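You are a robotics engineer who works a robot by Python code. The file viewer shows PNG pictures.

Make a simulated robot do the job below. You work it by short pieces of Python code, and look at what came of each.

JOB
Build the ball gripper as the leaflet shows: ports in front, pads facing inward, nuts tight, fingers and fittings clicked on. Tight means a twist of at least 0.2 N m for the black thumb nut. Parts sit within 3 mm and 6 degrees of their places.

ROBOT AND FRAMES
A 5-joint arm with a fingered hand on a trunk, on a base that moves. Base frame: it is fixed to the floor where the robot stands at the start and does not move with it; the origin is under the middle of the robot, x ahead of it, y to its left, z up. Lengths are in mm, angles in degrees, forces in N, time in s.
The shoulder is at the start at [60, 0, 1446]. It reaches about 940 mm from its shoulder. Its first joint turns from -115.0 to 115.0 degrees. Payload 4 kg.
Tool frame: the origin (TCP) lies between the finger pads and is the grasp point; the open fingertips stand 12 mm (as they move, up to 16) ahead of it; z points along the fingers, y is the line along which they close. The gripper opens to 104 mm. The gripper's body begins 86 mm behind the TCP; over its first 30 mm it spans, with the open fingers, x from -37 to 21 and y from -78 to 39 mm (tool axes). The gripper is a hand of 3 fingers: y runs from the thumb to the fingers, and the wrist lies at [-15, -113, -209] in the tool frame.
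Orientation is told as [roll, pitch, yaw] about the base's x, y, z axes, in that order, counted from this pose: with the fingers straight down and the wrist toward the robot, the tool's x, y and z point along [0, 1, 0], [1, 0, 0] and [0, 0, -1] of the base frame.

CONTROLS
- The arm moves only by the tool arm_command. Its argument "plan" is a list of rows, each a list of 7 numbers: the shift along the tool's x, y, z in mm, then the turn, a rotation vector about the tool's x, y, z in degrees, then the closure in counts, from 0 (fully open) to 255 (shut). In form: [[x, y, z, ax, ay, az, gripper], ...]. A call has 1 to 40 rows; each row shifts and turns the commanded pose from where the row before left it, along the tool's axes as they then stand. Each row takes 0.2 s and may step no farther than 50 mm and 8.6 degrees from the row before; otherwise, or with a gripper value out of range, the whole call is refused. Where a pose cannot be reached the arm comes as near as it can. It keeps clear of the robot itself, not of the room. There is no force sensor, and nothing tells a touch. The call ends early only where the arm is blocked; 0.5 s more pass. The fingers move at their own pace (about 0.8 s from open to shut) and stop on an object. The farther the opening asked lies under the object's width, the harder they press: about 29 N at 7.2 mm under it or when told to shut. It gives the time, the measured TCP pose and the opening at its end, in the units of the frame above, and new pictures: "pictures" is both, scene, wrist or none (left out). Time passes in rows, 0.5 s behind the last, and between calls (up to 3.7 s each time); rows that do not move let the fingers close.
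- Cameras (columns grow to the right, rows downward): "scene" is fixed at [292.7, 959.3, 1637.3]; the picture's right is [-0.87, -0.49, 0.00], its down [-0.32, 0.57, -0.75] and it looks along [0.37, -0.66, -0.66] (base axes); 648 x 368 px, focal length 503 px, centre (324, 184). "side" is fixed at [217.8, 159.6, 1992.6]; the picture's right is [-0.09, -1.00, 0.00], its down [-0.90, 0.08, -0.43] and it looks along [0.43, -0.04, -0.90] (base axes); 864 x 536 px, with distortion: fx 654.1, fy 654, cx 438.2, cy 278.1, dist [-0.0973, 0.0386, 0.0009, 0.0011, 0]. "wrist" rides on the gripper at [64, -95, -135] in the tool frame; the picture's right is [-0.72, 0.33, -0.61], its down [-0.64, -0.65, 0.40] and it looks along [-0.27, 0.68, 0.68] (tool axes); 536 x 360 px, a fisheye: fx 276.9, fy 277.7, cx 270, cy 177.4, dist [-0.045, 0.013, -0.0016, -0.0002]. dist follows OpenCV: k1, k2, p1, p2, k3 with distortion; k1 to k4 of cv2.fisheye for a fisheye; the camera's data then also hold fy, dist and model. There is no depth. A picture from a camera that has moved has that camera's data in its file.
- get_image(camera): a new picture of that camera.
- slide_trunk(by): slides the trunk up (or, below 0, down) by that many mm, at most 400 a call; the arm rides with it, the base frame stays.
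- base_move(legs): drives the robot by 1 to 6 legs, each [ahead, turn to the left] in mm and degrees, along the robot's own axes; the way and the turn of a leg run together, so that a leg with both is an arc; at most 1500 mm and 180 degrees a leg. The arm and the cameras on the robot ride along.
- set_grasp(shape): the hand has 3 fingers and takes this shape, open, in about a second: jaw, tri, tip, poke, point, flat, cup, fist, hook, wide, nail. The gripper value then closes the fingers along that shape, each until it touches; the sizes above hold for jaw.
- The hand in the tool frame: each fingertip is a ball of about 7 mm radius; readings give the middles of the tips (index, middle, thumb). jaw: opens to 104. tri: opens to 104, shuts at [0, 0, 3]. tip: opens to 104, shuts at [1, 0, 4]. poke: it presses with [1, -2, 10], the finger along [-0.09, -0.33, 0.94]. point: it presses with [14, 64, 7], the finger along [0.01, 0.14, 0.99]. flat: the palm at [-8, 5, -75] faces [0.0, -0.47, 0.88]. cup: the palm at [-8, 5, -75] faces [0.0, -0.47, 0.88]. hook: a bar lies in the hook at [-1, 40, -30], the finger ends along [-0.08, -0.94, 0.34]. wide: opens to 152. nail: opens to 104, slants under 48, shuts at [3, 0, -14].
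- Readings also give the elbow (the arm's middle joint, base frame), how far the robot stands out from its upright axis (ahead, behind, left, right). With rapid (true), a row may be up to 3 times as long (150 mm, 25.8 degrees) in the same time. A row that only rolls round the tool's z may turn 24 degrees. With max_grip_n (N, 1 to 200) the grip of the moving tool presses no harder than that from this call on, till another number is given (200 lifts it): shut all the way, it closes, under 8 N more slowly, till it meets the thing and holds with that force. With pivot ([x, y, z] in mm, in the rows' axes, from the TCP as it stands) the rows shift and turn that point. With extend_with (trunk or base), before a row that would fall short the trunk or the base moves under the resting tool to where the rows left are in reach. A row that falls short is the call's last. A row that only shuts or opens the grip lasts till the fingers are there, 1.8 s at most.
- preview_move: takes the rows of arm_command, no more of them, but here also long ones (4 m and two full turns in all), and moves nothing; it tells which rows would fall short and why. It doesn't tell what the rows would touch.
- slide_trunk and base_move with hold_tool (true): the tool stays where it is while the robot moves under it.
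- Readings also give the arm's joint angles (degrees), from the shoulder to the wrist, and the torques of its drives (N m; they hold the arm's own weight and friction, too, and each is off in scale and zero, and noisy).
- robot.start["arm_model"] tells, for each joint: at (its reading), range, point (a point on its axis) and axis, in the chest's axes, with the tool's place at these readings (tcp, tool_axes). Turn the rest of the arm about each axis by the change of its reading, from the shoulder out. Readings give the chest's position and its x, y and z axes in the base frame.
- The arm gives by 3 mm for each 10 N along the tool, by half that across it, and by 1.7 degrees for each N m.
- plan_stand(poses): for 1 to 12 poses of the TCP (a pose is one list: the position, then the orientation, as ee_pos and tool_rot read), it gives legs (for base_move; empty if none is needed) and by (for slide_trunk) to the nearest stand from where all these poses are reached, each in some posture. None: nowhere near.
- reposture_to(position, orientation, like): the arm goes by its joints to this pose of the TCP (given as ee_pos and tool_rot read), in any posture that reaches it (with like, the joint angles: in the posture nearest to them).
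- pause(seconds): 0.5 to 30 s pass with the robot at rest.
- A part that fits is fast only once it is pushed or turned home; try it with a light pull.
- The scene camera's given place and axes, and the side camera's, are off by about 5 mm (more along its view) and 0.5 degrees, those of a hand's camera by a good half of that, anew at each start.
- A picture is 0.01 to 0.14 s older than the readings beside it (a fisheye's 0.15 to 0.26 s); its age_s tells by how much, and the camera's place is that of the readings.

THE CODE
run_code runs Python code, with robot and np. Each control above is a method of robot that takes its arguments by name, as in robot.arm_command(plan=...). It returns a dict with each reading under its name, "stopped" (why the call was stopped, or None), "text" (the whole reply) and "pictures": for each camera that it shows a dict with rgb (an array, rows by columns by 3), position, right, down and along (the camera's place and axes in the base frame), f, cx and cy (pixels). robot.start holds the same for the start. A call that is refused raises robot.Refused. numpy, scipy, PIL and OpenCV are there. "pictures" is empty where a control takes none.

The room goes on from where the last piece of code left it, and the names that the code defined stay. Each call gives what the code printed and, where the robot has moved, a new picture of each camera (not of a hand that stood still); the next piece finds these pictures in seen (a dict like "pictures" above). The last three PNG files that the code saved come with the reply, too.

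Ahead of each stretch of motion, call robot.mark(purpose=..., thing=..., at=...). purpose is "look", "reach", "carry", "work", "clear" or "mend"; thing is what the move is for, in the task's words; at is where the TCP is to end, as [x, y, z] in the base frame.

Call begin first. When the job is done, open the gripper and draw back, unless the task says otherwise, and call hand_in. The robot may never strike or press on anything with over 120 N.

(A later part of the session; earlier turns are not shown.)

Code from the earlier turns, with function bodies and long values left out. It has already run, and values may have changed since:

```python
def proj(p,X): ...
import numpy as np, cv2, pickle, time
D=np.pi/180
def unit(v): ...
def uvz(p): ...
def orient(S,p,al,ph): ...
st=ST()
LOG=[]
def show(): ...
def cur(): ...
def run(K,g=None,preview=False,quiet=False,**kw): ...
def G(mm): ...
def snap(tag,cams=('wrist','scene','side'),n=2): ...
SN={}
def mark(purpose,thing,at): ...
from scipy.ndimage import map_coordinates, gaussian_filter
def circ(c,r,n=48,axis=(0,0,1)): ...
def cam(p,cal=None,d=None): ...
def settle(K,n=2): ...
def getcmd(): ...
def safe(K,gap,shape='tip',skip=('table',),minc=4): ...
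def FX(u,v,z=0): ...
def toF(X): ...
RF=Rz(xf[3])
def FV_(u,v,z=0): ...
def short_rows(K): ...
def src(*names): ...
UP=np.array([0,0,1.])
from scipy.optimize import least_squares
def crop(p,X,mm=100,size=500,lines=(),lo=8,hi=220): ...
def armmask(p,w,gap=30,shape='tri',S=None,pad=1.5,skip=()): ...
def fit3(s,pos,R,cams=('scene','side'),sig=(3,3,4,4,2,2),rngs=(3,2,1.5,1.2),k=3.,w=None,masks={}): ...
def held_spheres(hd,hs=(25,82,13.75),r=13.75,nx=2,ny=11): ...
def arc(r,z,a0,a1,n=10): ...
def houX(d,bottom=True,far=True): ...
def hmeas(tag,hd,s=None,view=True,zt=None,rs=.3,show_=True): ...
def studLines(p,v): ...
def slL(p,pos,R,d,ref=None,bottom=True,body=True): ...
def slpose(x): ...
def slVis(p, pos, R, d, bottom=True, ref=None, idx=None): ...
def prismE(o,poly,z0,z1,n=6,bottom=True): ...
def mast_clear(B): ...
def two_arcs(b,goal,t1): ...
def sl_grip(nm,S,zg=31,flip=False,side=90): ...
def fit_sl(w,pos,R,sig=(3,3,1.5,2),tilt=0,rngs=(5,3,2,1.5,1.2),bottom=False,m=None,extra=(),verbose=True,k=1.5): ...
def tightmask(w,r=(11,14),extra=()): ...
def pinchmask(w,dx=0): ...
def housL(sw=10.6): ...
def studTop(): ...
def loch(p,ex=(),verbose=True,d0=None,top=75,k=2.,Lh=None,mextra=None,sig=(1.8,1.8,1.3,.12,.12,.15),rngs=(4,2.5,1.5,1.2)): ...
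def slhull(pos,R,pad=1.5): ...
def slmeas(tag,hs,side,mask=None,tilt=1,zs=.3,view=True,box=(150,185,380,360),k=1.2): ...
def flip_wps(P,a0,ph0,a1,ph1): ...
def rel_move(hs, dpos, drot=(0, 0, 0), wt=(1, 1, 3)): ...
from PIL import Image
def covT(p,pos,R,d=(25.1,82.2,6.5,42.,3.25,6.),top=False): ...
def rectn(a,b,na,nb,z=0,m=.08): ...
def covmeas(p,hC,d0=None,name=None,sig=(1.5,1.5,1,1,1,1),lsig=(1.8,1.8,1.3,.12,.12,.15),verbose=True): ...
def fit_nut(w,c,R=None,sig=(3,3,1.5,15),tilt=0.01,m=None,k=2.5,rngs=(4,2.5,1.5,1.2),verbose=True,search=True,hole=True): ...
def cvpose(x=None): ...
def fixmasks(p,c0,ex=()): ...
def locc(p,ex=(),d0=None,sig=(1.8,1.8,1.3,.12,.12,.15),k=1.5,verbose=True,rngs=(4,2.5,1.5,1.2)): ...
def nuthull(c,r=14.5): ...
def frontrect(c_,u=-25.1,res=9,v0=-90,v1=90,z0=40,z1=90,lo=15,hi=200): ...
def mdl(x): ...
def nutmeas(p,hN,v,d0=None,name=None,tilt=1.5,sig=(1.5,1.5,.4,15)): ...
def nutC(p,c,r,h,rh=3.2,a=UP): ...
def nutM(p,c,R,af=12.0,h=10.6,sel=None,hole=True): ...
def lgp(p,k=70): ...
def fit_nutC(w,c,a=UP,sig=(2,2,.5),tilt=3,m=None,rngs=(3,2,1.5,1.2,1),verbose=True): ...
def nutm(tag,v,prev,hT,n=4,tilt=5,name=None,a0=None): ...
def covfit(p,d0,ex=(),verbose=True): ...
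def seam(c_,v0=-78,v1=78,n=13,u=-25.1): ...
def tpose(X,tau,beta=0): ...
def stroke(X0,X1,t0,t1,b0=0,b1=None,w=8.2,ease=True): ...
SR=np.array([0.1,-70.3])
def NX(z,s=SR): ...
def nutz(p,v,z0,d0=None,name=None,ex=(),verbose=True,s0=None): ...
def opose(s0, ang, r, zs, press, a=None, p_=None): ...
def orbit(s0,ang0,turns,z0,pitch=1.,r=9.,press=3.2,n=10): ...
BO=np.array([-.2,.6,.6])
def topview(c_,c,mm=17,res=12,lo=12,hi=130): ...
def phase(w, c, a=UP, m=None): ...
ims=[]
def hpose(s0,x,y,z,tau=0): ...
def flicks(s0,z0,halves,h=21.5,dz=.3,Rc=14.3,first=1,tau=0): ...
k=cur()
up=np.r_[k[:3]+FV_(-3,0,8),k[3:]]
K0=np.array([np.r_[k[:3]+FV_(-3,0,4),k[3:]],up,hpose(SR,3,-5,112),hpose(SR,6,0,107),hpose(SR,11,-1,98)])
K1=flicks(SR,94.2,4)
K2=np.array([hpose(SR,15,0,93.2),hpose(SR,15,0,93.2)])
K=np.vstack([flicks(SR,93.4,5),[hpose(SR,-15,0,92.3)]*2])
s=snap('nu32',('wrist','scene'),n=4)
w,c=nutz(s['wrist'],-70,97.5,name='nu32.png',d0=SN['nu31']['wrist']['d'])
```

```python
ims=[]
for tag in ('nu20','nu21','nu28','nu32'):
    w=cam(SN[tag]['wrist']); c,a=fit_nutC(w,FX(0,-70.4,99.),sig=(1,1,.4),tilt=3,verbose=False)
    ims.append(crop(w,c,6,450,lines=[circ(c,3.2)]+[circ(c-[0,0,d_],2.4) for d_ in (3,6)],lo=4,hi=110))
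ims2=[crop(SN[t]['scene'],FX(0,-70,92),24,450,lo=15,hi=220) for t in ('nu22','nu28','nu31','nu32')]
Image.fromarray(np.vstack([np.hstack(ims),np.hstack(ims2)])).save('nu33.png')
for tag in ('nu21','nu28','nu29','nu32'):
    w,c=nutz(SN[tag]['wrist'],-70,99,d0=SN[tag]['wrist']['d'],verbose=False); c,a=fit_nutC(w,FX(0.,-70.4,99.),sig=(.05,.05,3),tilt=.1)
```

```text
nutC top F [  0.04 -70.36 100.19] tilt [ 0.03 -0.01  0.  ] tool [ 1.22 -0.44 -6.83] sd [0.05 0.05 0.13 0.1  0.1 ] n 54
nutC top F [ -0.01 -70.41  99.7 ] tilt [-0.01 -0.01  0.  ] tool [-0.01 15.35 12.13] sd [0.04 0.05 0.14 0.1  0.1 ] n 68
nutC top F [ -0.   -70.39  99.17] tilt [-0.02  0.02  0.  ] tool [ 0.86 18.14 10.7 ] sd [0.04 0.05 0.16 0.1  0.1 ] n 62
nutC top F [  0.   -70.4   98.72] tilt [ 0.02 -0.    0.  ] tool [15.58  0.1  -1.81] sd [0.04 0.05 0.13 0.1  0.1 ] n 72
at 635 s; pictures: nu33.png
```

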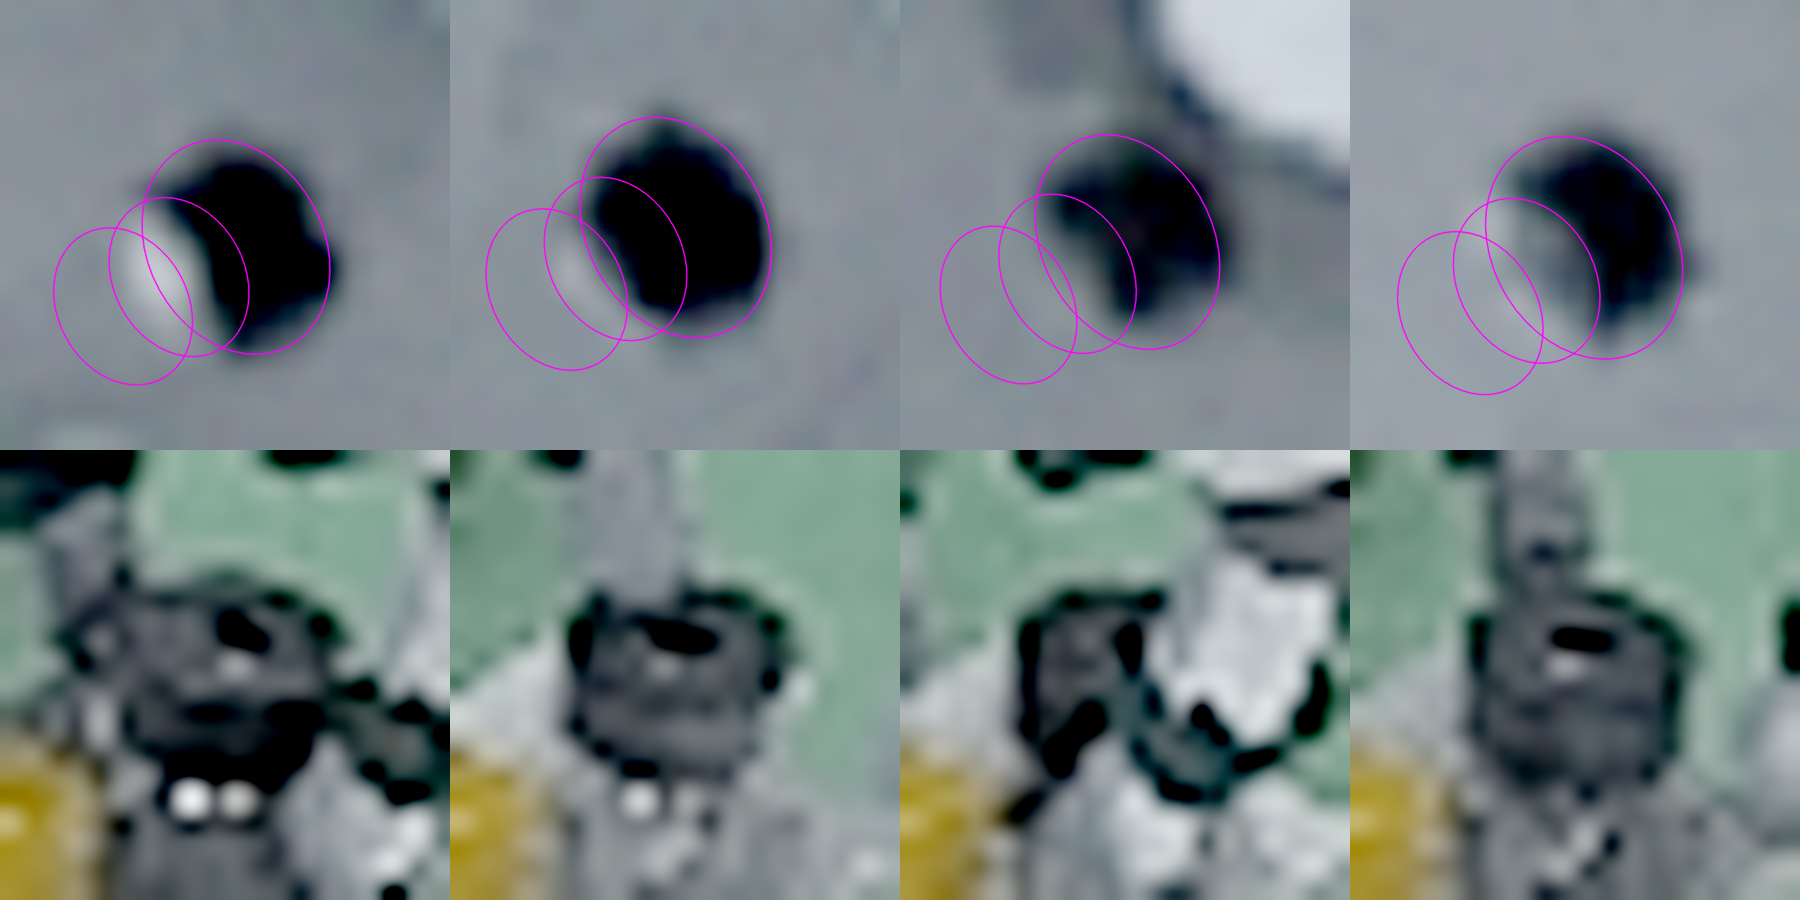

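```python
ARC=[(66,20),(57,14),(32,12.8),(0,12.8),(-32,12.8),(-57,14),(-66,20)]
def flicks(s0,z0,halves,h=21.5,dz=.3,first=1,tau=0,arc=None,zmin=90.8):
    arc=ARC if arc is None else arc; out=[]
    for i in range(halves):
        sg=first*(-1)**i
        out+=[hpose(s0,sg*r_*np.sin(t*D),sg*(r_*np.cos(t*D)-h),max(zmin,z0-dz*(i+j/len(arc))),tau) for j,(t,r_) in enumerate(arc)]
    return np.array(out)
BO=np.array([.2,.8,.6])
K=np.vstack([flicks(SR,93.3,4,first=-1),[hpose(SR,-17,0,92.3)]*2])
if safe(K,29,'tip',minc=1):
    run(K,g=G(29))
    s=snap('nu34',('wrist','scene'),n=4); w,c=nutz(s['wrist'],-70,97.5,name='nu34.png',d0=SN['nu32']['wrist']['d']); print(phase(w,c))
    c,a=fit_nutC(w,FX(0.,-70.4,97.5),sig=(.05,.05,3),tilt=.1)
```

```text
clear [(1.7, 'stack', 'index', 25), (4.2, 'postR', 'thumb', 6), (34.3, 'silRp', 'thumb', 21), (43.8, 'redp', 'thumb', 21)] reach 402 n 30 OK (array([ 99.,  61., 122., -45.,  -0.]), array([104.,  62., 127., -41.,  -0.]))
t 641.4 stop=None p [564.2 -12.5 931.4] uvz [548.44 132.99 931.4 ] err(uvz) [-0.48  0.19  2.22] erot [-0.03 -0.1  -0.19] gap 25.5
   al,ph,psi,off [ 37.1    0.21 -29.34  -0.16] S [ 129.34  225.77 1366.6 ] head 74.1 q [103.5  61.3 124.8 -43.3   0. ] tq [ -0.61 -14.48  -1.29  -0.52   0.07] tips [[-0.2, 20.8, 4.3], [-8.9, -4.5, -46.8], [0.0, -22.2, 2.8]]
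nut top [-0.04 -0.37 97.83] sd [0.18 0.23 0.38] tilt [1.13 0.18] tool [18.2  -0.72  0.81] pinch F [ -3.51 -17.75  94.99] true-cmd [-0.58  0.12  3.29] nl 129
(np.float64(22.3), np.float64(0.107), 129, 0.16)
nutC top F [ -0.01 -70.41  97.68] tilt [0.01 0.   0.  ] tool [18.17 -0.68  0.96] sd [0.04 0.05 0.12 0.1  0.1 ] n 71
at 641 s; pictures: scene, wrist, side, nu34.png
```

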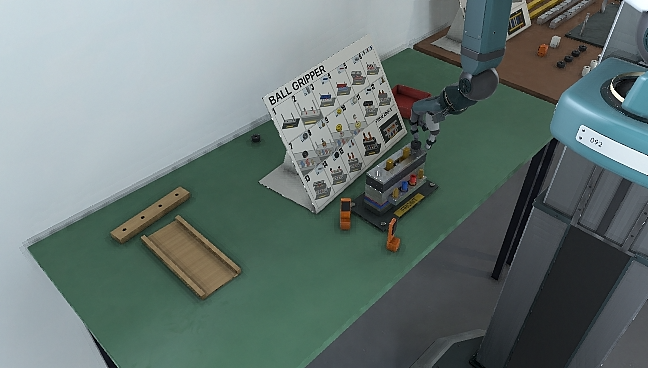

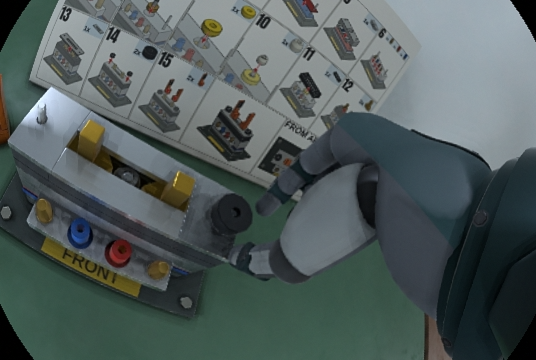

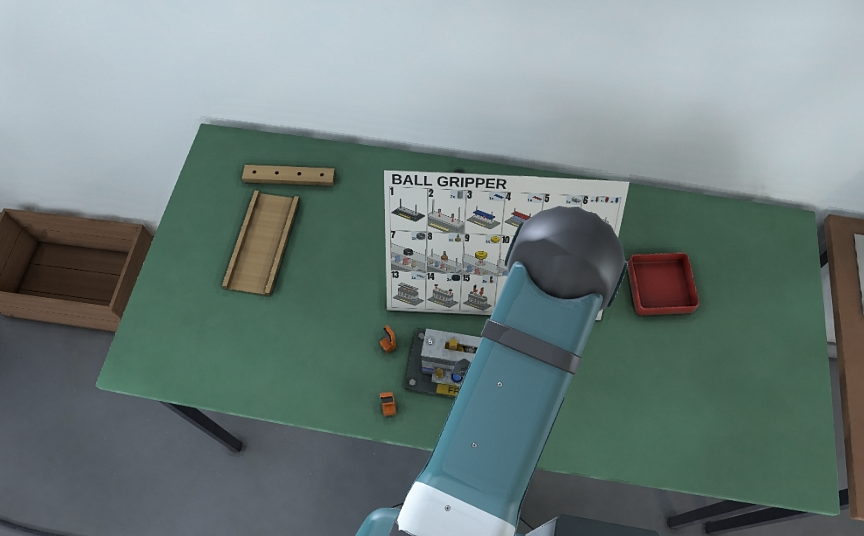

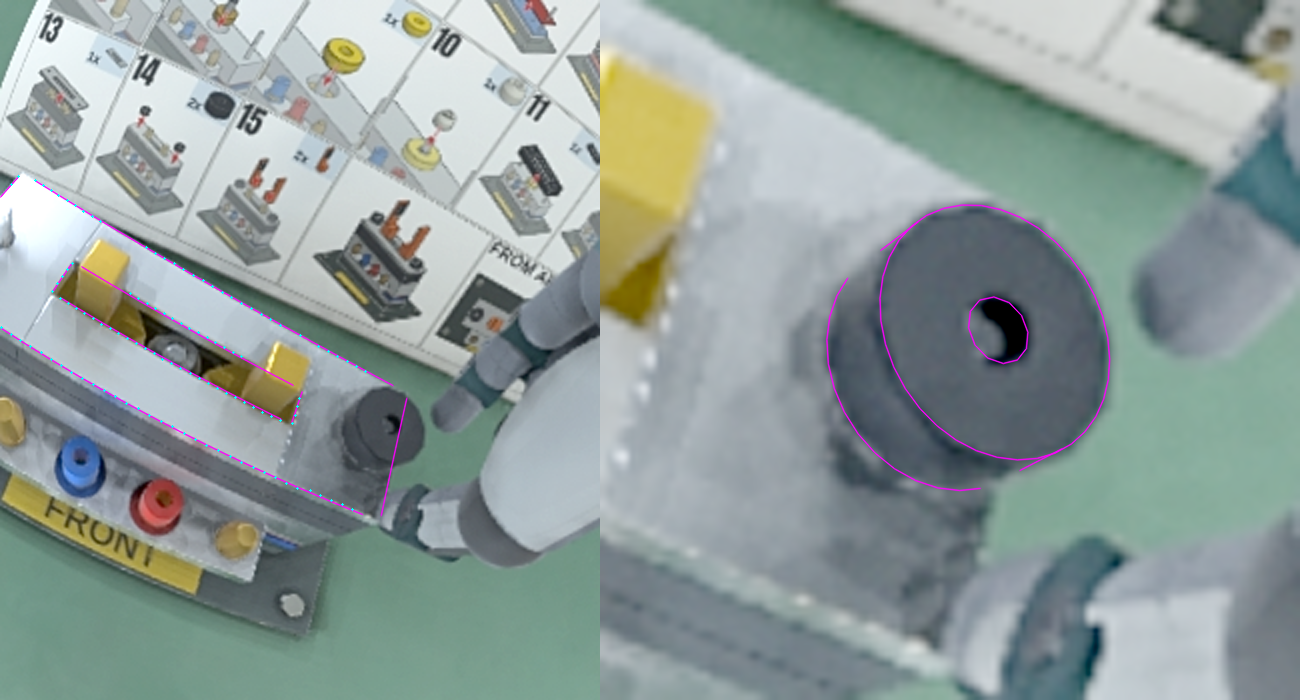

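```python
BO=np.array([.2,.6,1.6])
K=np.vstack([flicks(SR,92.3,8,first=-1,dz=.25,zmin=90.6),[hpose(SR,-17,0,90.6)]*2])
run(K,g=G(29))
s=snap('nu35',('wrist','scene'),n=4); w,c=nutz(s['wrist'],-70,96,name='nu35.png',d0=SN['nu34']['wrist']['d']); print(phase(w,c))
c,a=fit_nutC(w,FX(0.,-70.4,96),sig=(.05,.05,3),tilt=.1)
```

```text
t 653.9 stop=None p [565.9 -13.5 930.7] uvz [550.34 132.47 930.7 ] err(uvz) [ 1.41 -0.53  4.22] erot [-0.03 -0.1  -0.11] gap 31.2
   al,ph,psi,off [ 37.1    0.06 -29.43  -0.04] S [ 130.48  225.76 1366.2 ] head 74.1 q [103.5  61.4 124.5 -42.9   0.1] tq [ -0.74 -15.12  -1.54  -0.58   0.09] tips [[0.5, 21.3, 4.2], [-8.9, -4.5, -46.8], [0.3, -22.3, 2.9]]
nut top [ 0.2   0.53 97.71] sd [0.22 0.26 0.5 ] tilt [-2.49  5.49] tool [17.51 -2.5   0.86] pinch F [ -1.37 -16.62  94.94] true-cmd [1.58 1.05 5.94] nl 81
(np.float64(17.2), np.float64(0.077), 46, 0.144)
nutC top F [ -0.   -70.4   98.79] tilt [-0.01  0.    0.  ] tool [16.55 -2.46 -0.22] sd [0.05 0.05 0.19 0.1  0.1 ] n 32
at 654 s; pictures: scene, wrist, side, nu35.png
```

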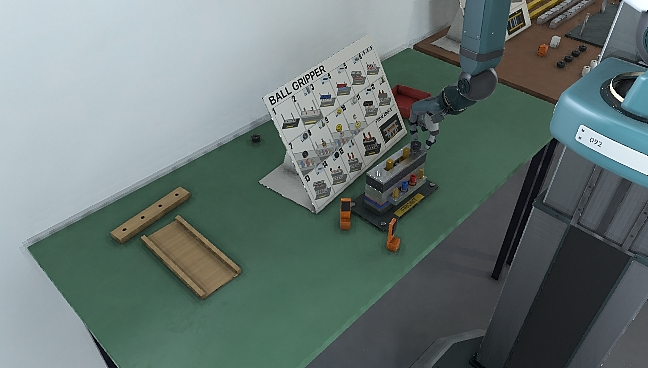

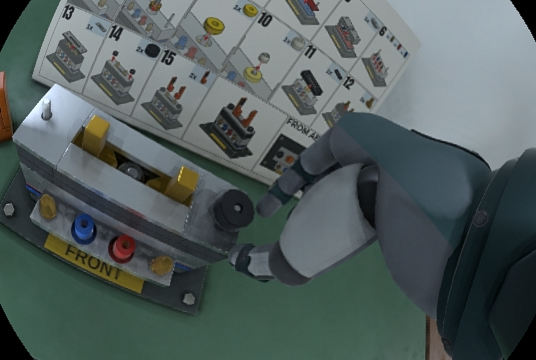

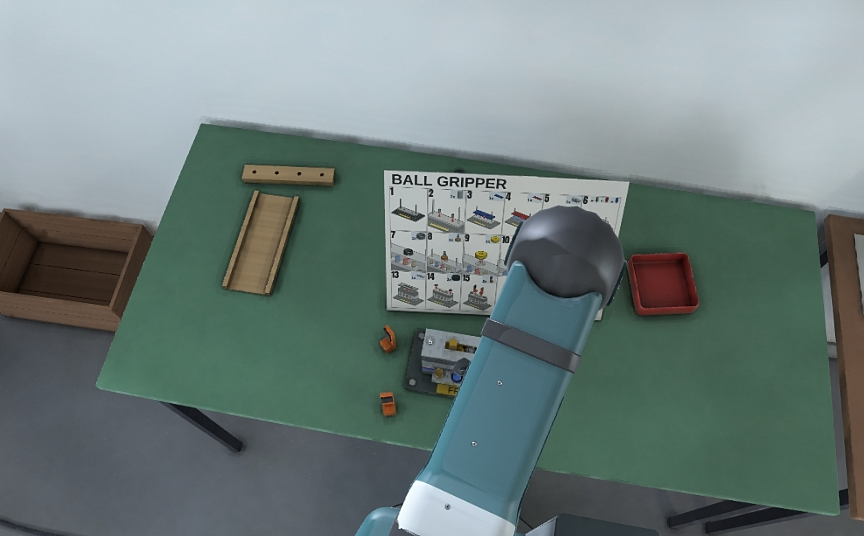

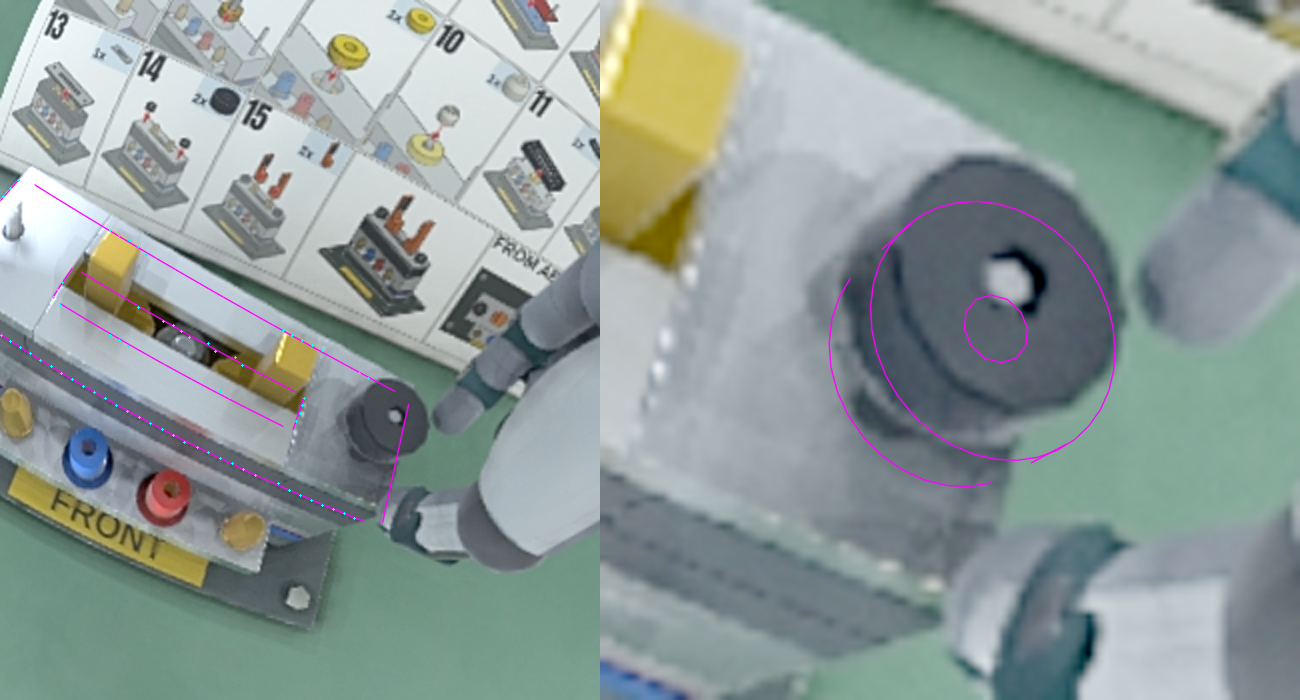

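```python
s=snap('nu36',n=4); show()
a_=np.asarray(SN['nu34']['scene']['rgb'],np.float32); b_=np.asarray(s['scene']['rgb'],np.float32)
dif=np.clip(128+3*(b_-a_),0,255).astype(np.uint8)
a2=np.asarray(SN['nu34']['wrist']['rgb'],np.float32); b2=np.asarray(s['wrist']['rgb'],np.float32)
dif2=np.clip(128+3*(b2-a2),0,255).astype(np.uint8)
Image.fromarray(dif).resize((1620,920),Image.BICUBIC).save('nu36.png'); Image.fromarray(dif2).resize((1340,900),Image.BICUBIC).save('nu37.png')
for l in LOG[-5:]: print(l['clock'],l['ee_pos'],l['chest position'],l['robot x, y, heading'],l['joint angles'],l['stopped'])
print(LOG[-2]['text'][:400])
```

```text
t 653.9 stop=None p [565.9 -13.5 930.7] uvz [550.34 132.47 930.7 ] err(uvz) [ 1.41 -0.53  4.22] erot [-0.03 -0.1  -0.11] gap 31.2
   al,ph,psi,off [ 37.1    0.06 -29.43  -0.04] S [ 130.48  225.76 1366.2 ] head 74.1 q [103.5  61.4 124.5 -42.9   0.1] tq [ -0.74 -15.12  -1.54  -0.58   0.09] tips [[0.5, 21.3, 4.2], [-8.9, -4.5, -46.8], [0.3, -22.3, 2.9]]
628.4 [580.1, 16.4, 929.4] [166.4, 127.3, 1366.5] [171.4, 130.0, 74.3] [99.1, 61.4, 0.0, 124.3, 0.0, -42.6, 0.0] None
635.0 [567.2, -10.5, 929.8] [166.4, 127.2, 1366.5] [171.4, 130.0, 74.3] [103.1, 61.5, 0.0, 124.5, 0.0, -43.1, 0.0] None
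641.4 [564.2, -12.5, 931.4] [166.3, 127.3, 1366.5] [171.4, 130.0, 74.3] [103.5, 61.3, 0.0, 124.8, 0.0, -43.3, 0.0] None
649.9 [562.6, 1.5, 929.8] [167.7, 127.0, 1366.1] [171.4, 130.0, 74.3] [102.0, 61.6, 0.0, 126.3, 0.0, -45.1, 0.1] None
653.9 [565.9, -13.5, 930.7] [167.4, 127.0, 1366.1] [171.4, 130.0, 74.3] [103.5, 61.4, 0.0, 124.5, 0.0, -42.9, 0.1] None
clock: 649.9
ee_pos: [562.6, 1.5, 929.8]
tool_rot: [0.0, -0.2, -28.0]
finger_gap: 32.9
shape: tip
fingertips: [[-0.3, 24.5, 4.4], [-8.9, -4.5, -46.8], [1.1, -21.1, 2.5]]
joint angles: [102.0, 61.6, 0.0, 126.3, 0.0, -45.1, 0.1]
joint torques: [0.08, -13.64, 0.28, 0.82, 0.18, 0.0, -0.04]
elbow: [463.5, 38.3, 1495.0]
joints allow a turn about the tool's z of: [0.0, 0.0]
trunk travel left (down, up):
at 654 s; pictures: nu36.png, nu37.png
```

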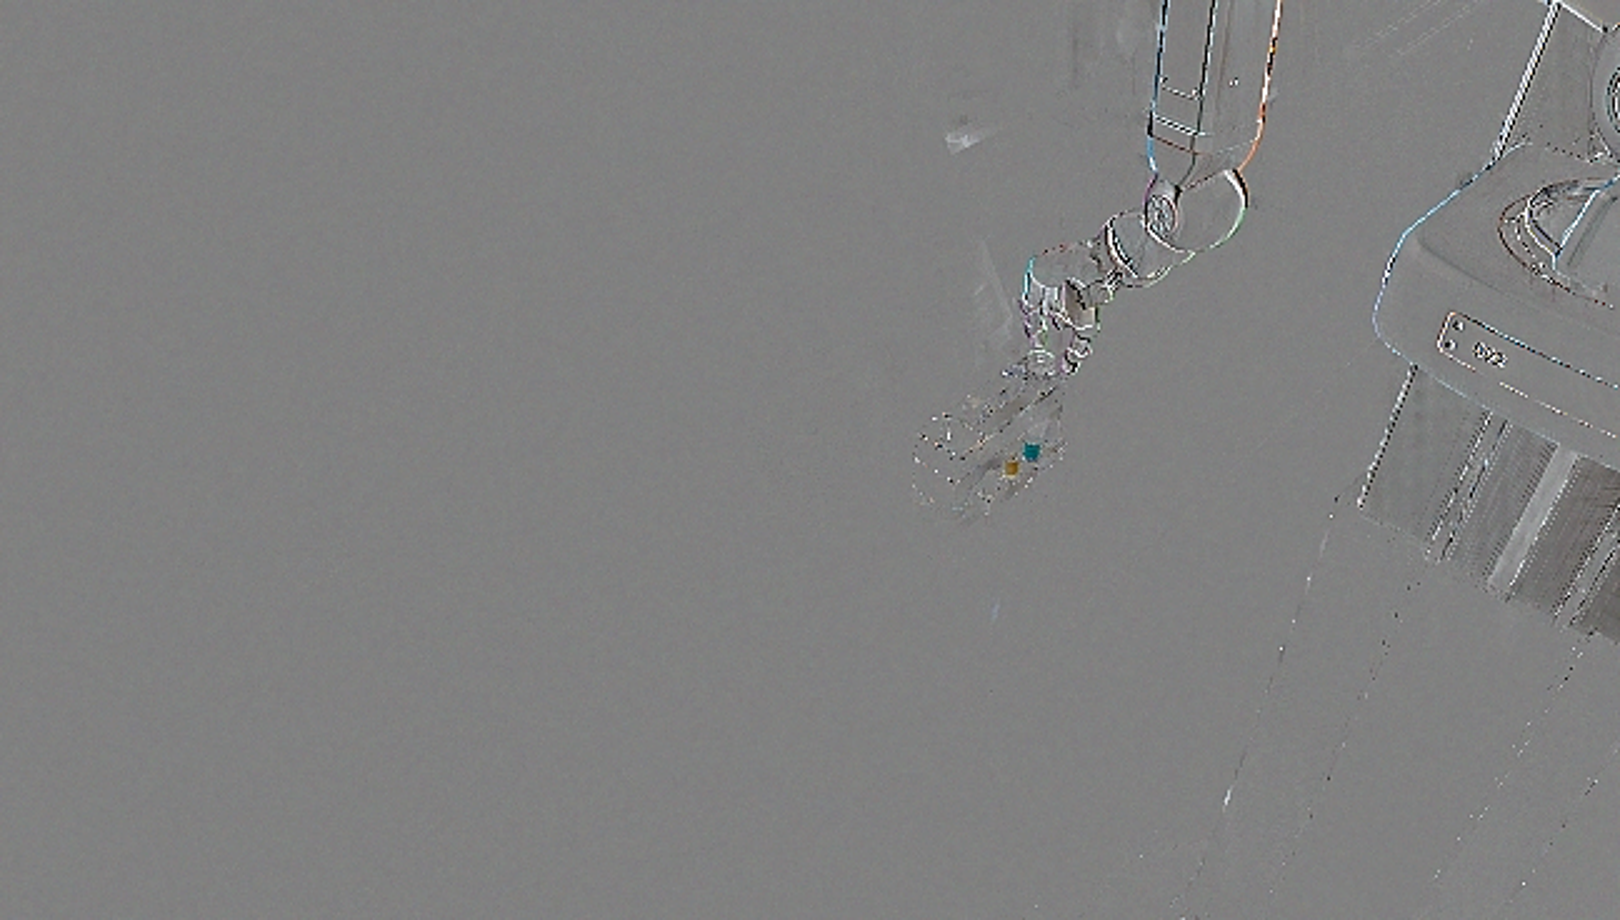

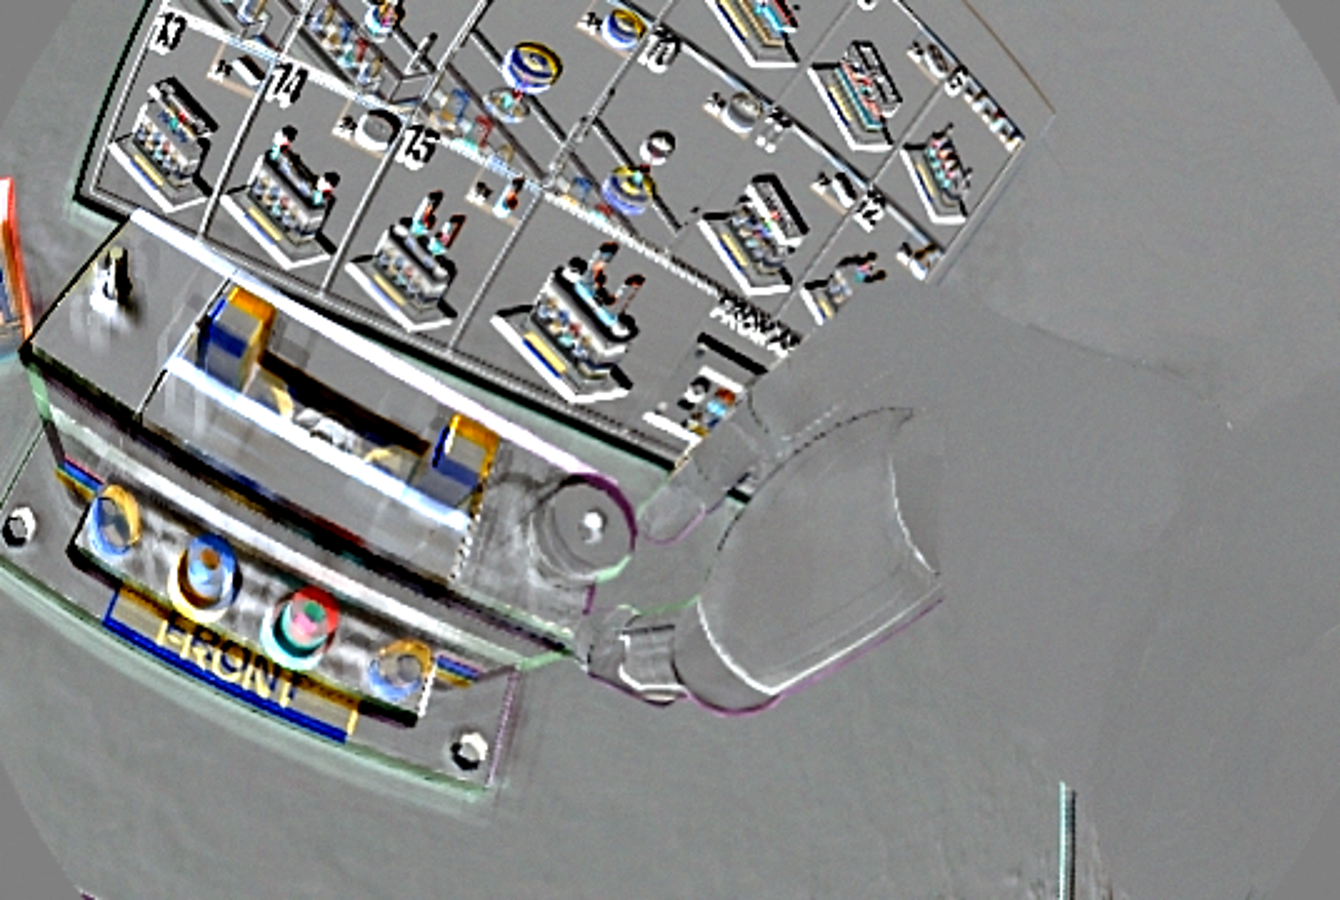

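```python
src('toolpose')
p=s['wrist']; d0=np.r_[(p['cp']-p['tp'])+FV_(0,.6,.8),0,0,0]
w,c=nutz(p,-70,95.5,name='nu38.png',d0=d0); print(p['d'],phase(w,c))
c,a=fit_nutC(w,FX(0.,-70.4,95.5),sig=(.05,.05,3),tilt=.1)
```

```text
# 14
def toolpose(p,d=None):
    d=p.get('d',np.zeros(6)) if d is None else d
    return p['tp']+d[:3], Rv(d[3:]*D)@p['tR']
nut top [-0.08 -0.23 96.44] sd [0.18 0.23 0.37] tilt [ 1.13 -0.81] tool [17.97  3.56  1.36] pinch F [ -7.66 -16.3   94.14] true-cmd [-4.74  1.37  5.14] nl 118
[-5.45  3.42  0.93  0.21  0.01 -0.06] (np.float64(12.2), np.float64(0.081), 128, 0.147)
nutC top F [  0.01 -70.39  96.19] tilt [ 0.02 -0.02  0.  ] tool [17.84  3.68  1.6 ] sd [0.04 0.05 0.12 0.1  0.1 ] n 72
at 654 s; pictures: nu38.png
```

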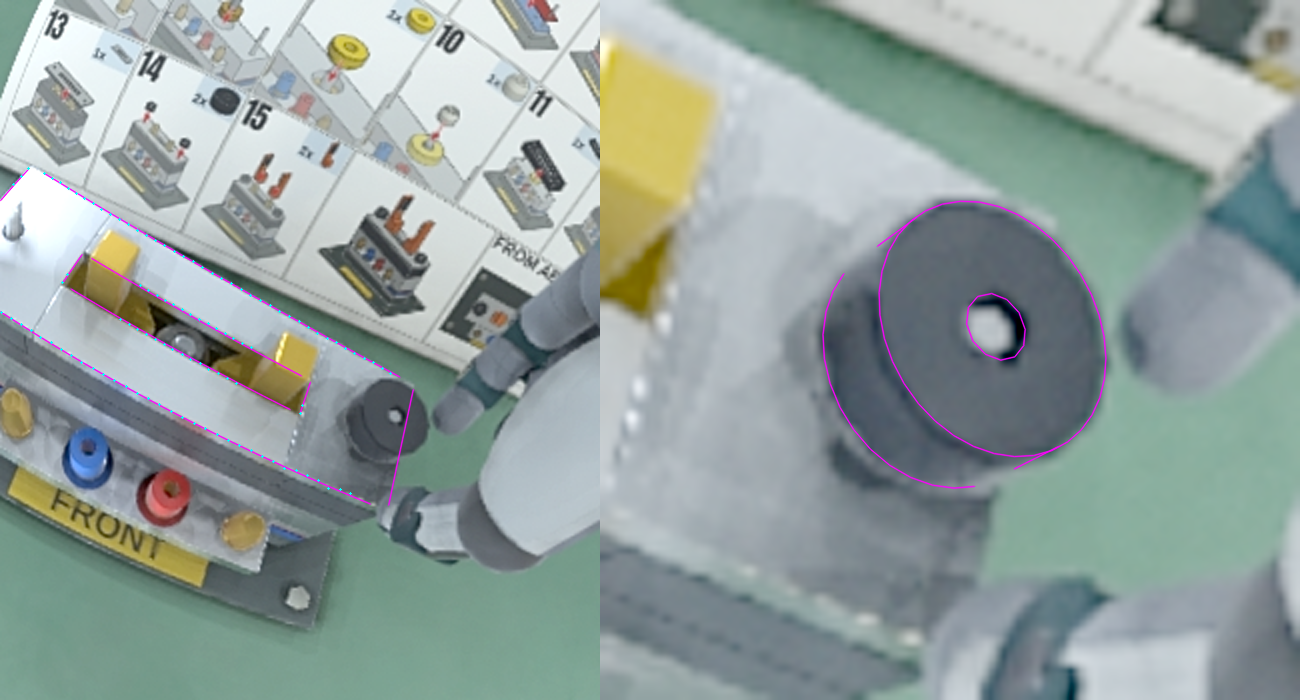

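```python
src('getcmd')
cp_,cR_=getcmd(); print('cmd now',uvz(cp_),'mine',uvz(st.cp),'reading',uvz(st.p))
def shift(a,b,box):
    x0,y0,x1,y1=box; A=np.asarray(a,np.float32).mean(2); B=np.asarray(b,np.float32).mean(2)
    A=cv2.GaussianBlur(A,(0,0),1.); B=cv2.GaussianBlur(B,(0,0),1.); Y,X=np.mgrid[y0:y1,x0:x1]
    r=least_squares(lambda d:(map_coordinates(B,[Y+d[1],X+d[0]],order=1)-A[Y,X]-d[2]).ravel(),[0.1,0.1,0],loss='soft_l1',f_scale=5,diff_step=None,x_scale=[1,1,5]); return r.x[:2].round(2)
for t0,t1 in (('nu32','nu34'),('nu34','nu36')):
    a_,b_=SN[t0]['scene']['rgb'],SN[t1]['scene']['rgb']
    print(t0,t1,{k:shift(a_,b_,bx) for k,bx in dict(label=(572,122,615,155),base=(410,325,480,366),col=(490,230,560,330),wrist=(455,62,505,105),hand=(410,100,450,140),fix=(355,165,410,225)).items()})
print({k:shift(SN['nu4']['side']['rgb'],SN['nu36']['side']['rgb'],bx) for k,bx in dict(base=(490,498,545,534),leaf=(390,175,480,310)).items()})
```

```text
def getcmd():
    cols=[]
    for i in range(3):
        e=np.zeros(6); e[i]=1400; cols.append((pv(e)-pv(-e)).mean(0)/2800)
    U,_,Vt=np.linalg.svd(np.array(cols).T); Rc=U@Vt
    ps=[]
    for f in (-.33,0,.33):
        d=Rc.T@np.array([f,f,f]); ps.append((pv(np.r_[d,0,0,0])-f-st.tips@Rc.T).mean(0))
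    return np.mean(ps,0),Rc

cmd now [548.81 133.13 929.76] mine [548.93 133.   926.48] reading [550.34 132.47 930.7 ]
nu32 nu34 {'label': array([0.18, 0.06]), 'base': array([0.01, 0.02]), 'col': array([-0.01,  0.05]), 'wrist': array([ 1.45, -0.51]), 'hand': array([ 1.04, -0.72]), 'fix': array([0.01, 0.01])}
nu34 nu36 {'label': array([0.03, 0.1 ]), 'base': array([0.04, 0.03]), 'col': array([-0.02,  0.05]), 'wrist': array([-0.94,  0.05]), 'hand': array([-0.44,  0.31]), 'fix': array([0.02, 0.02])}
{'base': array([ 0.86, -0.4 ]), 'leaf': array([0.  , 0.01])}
at 654 s; pictures: scene, wrist, side
```

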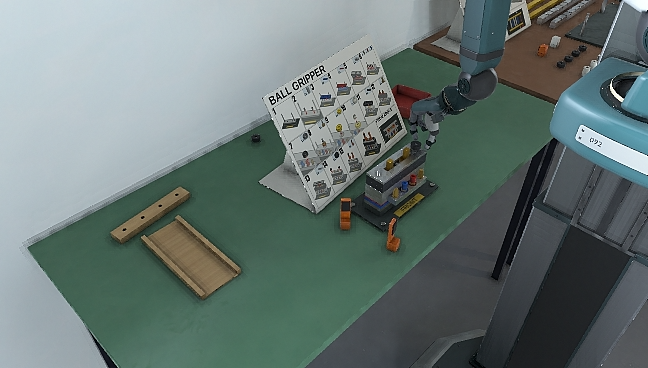

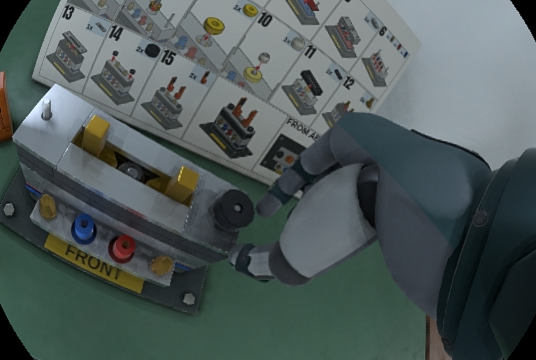

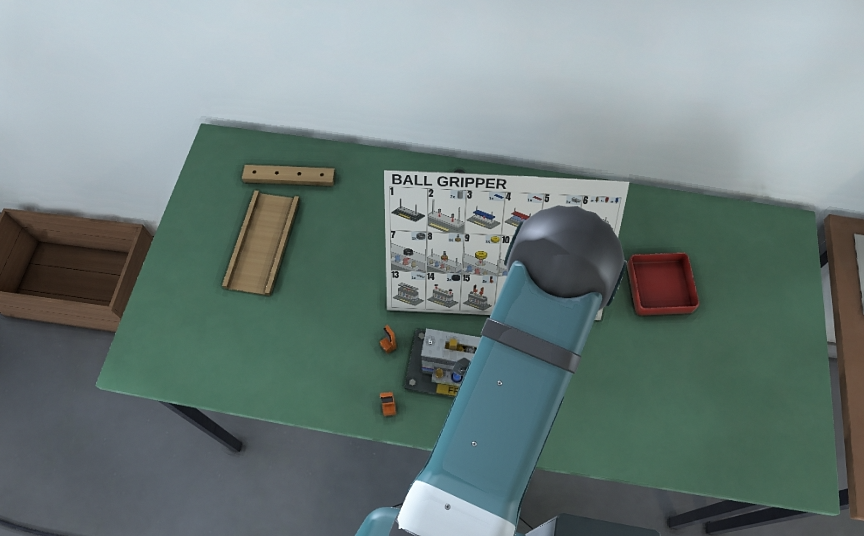

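```python
st.cp,st.cR=getcmd()
for tag in ('nu34','nu35','nu36'):
    p=SN[tag]['wrist']; dd=p['d'] if tag!='nu35' else SN['nu36']['wrist']['d']
    w=locc(p,[nuthull(FX(0,-70,97),15)],d0=dd,sig=(4,4,4,1,1,1),verbose=True); print(tag,'TCP F',toF(w['tp']),'reading',toF(p['tp']),'rot',uvz(p['d'][3:]),'cam F',toF(w['position']),'rep pos',toF(p['position']), p.get('age_s'))
a_,b_=SN['nu34']['wrist']['rgb'],SN['nu36']['wrist']['rgb']
print({k:shift(a_,b_,bx) for k,bx in dict(leafTL=(50,10,120,70),leafR=(330,10,400,90),leafmid=(200,80,260,140),bolt=(175,290,200,312),fit=(70,215,135,265),post=(75,115,110,160),tableedge=(415,315,440,358),thumb=(235,240,300,285)).items()})
```

```text
efit [-0.12 -0.08  1.07  0.19 -0.09  0.17] sd [0.13 0.16 0.19 0.09 0.06 0.06] n 207 med|e| 0.18
nu34 TCP F [ -3.93 -88.21  98.58] reading [ -3.83 -88.1   97.52] rot [ 0.21 -0.04  0.17] cam F [-81.54  -3.96 234.87] rep pos [-80.7   -0.38 232.52] 0.233
efit [-5.57  3.18  0.84  0.34 -0.05 -0.04] sd [0.13 0.15 0.18 0.08 0.06 0.06] n 216 med|e| 0.16
nu35 TCP F [ -8.13 -86.98  97.66] reading [ -1.93 -88.63  96.82] rot [ 0.34  0.04 -0.04] cam F [-85.4   -2.9  234.24] rep pos [-77.52  -0.67 230.82] 0.232
efit [-5.54  3.2   0.82  0.33 -0.04 -0.04] sd [0.13 0.15 0.18 0.08 0.06 0.06] n 216 med|e| 0.17
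nu36 TCP F [ -8.11 -86.96  97.63] reading [ -1.93 -88.63  96.82] rot [ 0.33  0.04 -0.04] cam F [-85.37  -2.86 234.21] rep pos [-77.52  -0.67 230.82] 0.232
{'leafTL': array([ 2.78, -1.84]), 'leafR': array([ 0.79, -2.08]), 'leafmid': array([ 2.14, -2.59]), 'bolt': array([ 0.77, -0.69]), 'fit': array([ 3.55, -4.29]), 'post': array([ 4.91, -4.25]), 'tableedge': array([ 0.94, -0.2 ]), 'thumb': array([-0.54,  1.24])}
at 654 s; pictures: scene, wrist, side
```

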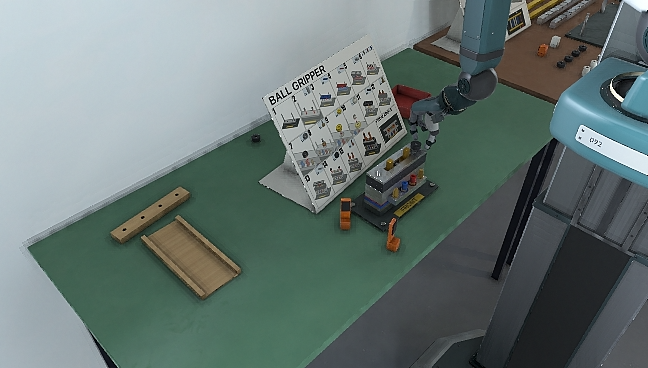

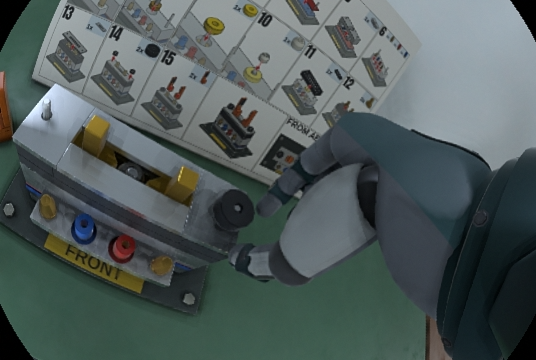

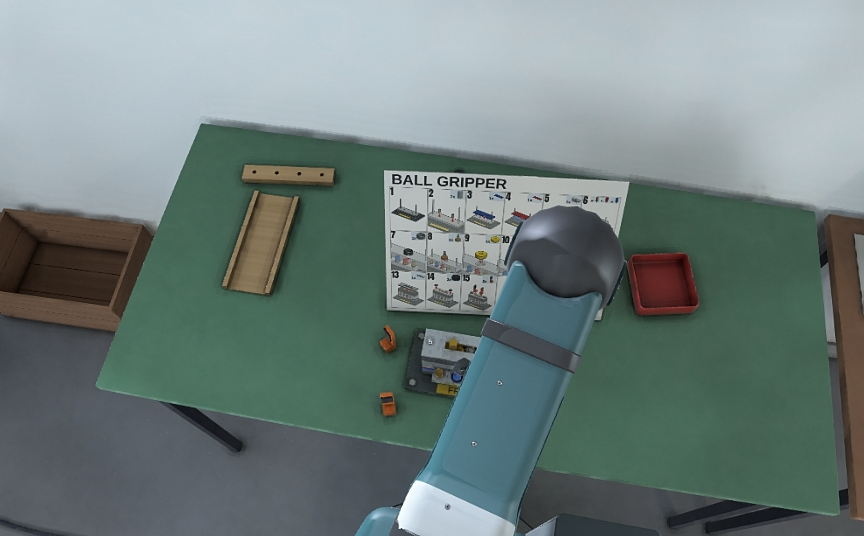

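```python
BO=np.array([.2,.6,.7])
K=np.vstack([flicks(SR,91.9,4,first=-1,dz=.15,zmin=91.4),[hpose(SR,-17,0,91.6)]*3])
run(K,g=G(29))
def sync():
    cp_,cR_=getcmd(); d=cp_-st.cp
    if np.linalg.norm(d)>.6: print('re-anchored',uvz(d)); st.cp,st.cR=cp_,cR_
sync()
s=snap('nu39',('wrist','scene'),n=4); w,c=nutz(s['wrist'],-70,95.3,name='nu39.png'); print(phase(w,c))
c,a=fit_nutC(w,FX(0.,-70.4,95.3),sig=(.05,.05,3),tilt=.1)
```

```text
t 660.3 stop=None p [564.5 -12.9 928.5] uvz [548.84 132.69 928.5 ] err(uvz) [-0.09 -0.32  0.12] erot [-0.15 -0.17 -0.07] gap 30.8
   al,ph,psi,off [ 37.2   -0.03 -29.46  -0.1 ] S [ 129.81  226.31 1367.11] head 74.1 q [103.6  61.9 124.5 -43.5  -0.1] tq [ -0.16 -15.16  -1.09  -0.72   0.03] tips [[0.5, 21.3, 4.2], [-8.9, -4.5, -46.8], [1.0, -22.0, 2.8]]
re-anchored [-0.14  0.33  0.68]
nut top [-0.14 -0.19 96.28] sd [0.17 0.23 0.36] tilt [ 1.05 -0.65] tool [17.78 -0.88 -1.14] pinch F [ -3.31 -17.22  91.55] true-cmd [-0.24  0.13 -0.03] nl 124
(np.float64(17.7), np.float64(0.155), 123, 0.159)
nutC top F [  0.01 -70.39  95.95] tilt [ 0.02 -0.01  0.  ] tool [17.63 -0.69 -0.81] sd [0.04 0.05 0.12 0.1  0.1 ] n 71
at 660 s; pictures: scene, wrist, side, nu39.png
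```

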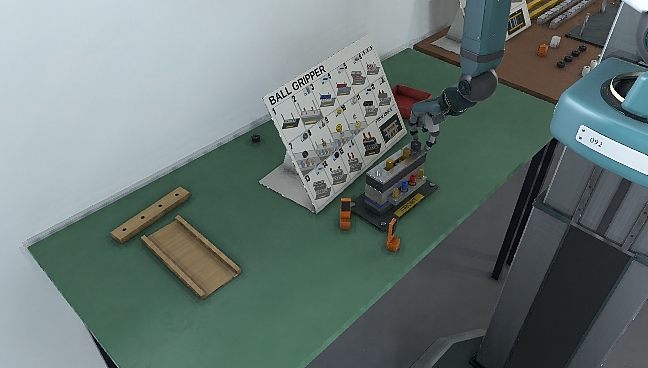

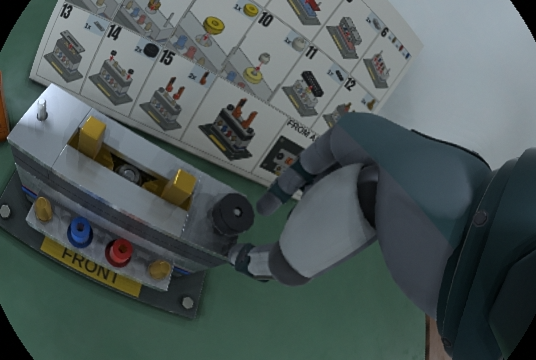

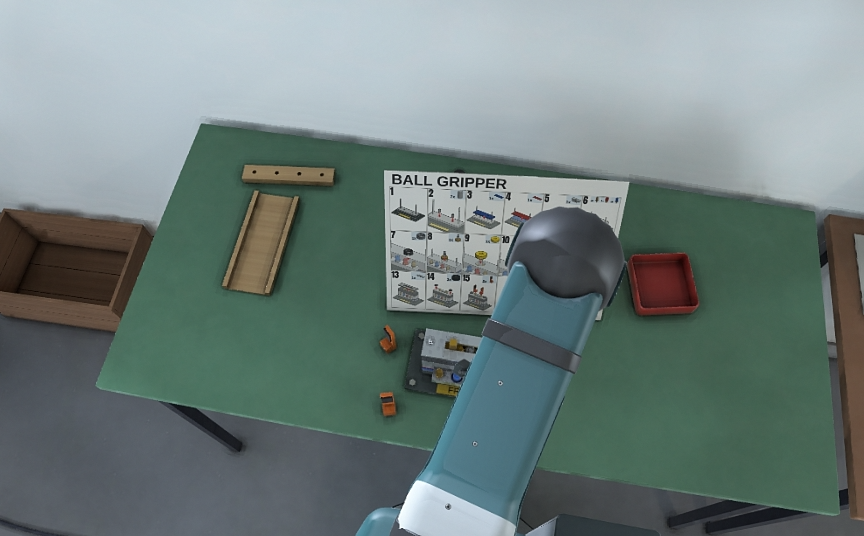

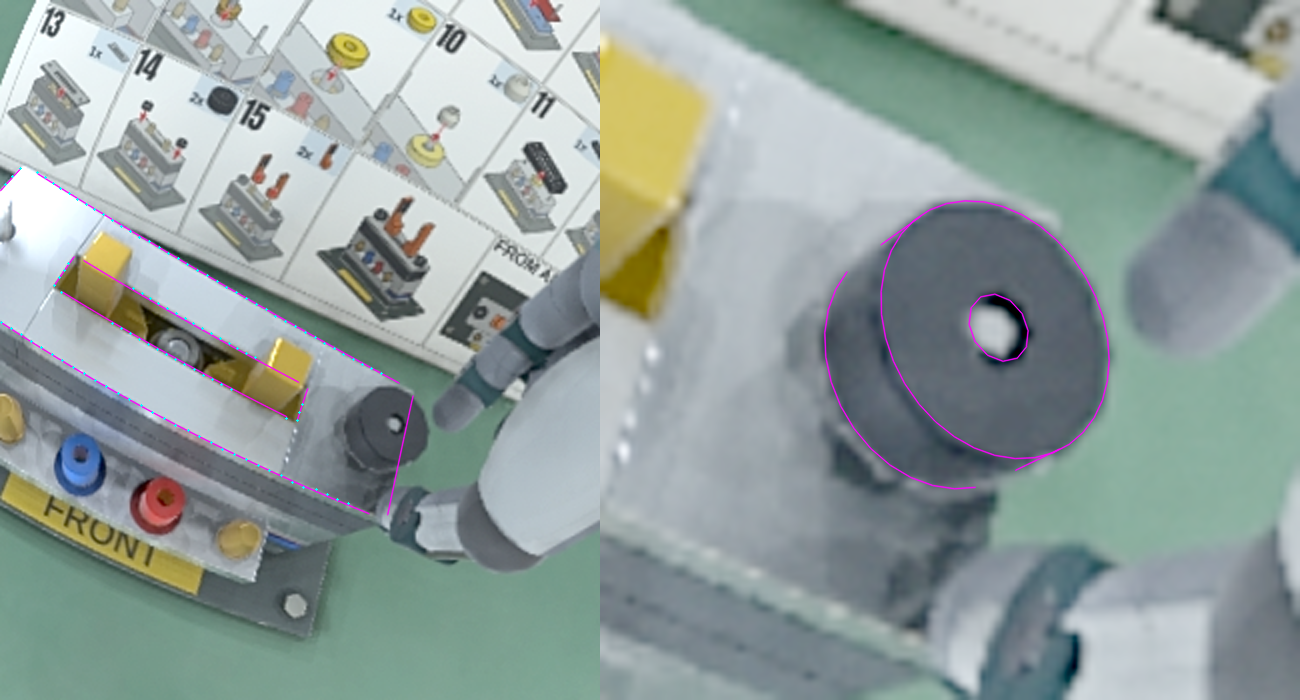

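```python
T_=np.array([l['joint torques'] for l in LOG[-60:]]); print(T_.std(0),T_.mean(0))
BIAS=np.array([-.3,.3,.8])
k=cur(); K=np.vstack([[hpose(SR,-8,0,91.6)],settle(stroke(NX(91.5),NX(90.8),0,-40),2)])
if safe(K,33,'tip',minc=.5) and not short_rows(K)[0]:
    run(K,g=G(33)); sync()
    s=snap('nu40',('wrist',),n=5); w,c=nutz(s['wrist'],-70,95.5,name='nu40.png',d0=SN['nu26']['wrist']['d']); print(phase(w,c),st.tq)
```

```text
[0.31 2.63 0.14 1.99 0.03 0.6  0.05] [ -0.42 -16.63   0.45  -2.38   0.16  -0.46   0.03]
clear [(0.4, 'stack', 'index', 8), (3.0, 'postR', 'index', 9), (36.6, 'silRp', 'thumb', 1), (42.3, 'postL', 'index', 9)] reach 391 n 12 NOT OK (array([ 96.,  62., 124., -70., -54.]), array([102.,  70., 127., -43.,  -0.]))
at 660 s; pictures: none, as the robot has not moved
```

```python
K=np.vstack([[hpose(SR,-8,0,91.8)],settle(stroke(NX(91.8),NX(91.3),0,-40),2)])
if safe(K,33,'tip',minc=.5) and not short_rows(K)[0]:
    run(K,g=G(33)); sync()
    s=snap('nu40',('wrist',),n=5); w,c=nutz(s['wrist'],-70,95.5,name='nu40.png',d0=SN['nu26']['wrist']['d']); print(phase(w,c),st.tq)
```

```text
clear [(0.9, 'stack', 'index', 5), (3.3, 'postR', 'index', 9), (36.9, 'silRp', 'thumb', 1), (42.6, 'postL', 'index', 9)] reach 390 n 12 OK (array([ 96.,  62., 124., -70., -54.]), array([102.,  70., 127., -43.,  -0.]))
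t 662.7 stop=None p [571.9   5.6 927.8] uvz [551.23 152.47 927.8 ] err(uvz) [-0.13  0.52  0.34] erot [ 0.06  0.28 -0.01] gap 33.6
   al,ph,psi,off [ 52.   -54.28 -22.17  -0.06] S [ 130.1   226.39 1367.1 ] head 74.1 q [ 96.3  69.8 127.4 -69.3 -54.4] tq [ -0.26 -14.4   -0.31  -0.73   0.09] tips [[0.0, 22.8, 4.3], [-8.9, -4.5, -46.8], [-0.2, -23.8, 2.6]]
nut top [-0.17 -0.95 94.93] sd [0.29 0.21 0.16] tilt [ 0.34 -1.18] tool [-2.03  1.12  1.09] pinch F [-1.05 -1.1  91.39] true-cmd [-1.44 -0.52  0.9 ] nl 103
(np.float64(11.7), np.float64(0.209), 67, 0.185) [ -0.26 -14.4    0.28  -0.31   0.19  -0.73   0.09]
at 663 s; pictures: scene, wrist, side, nu40.png
```

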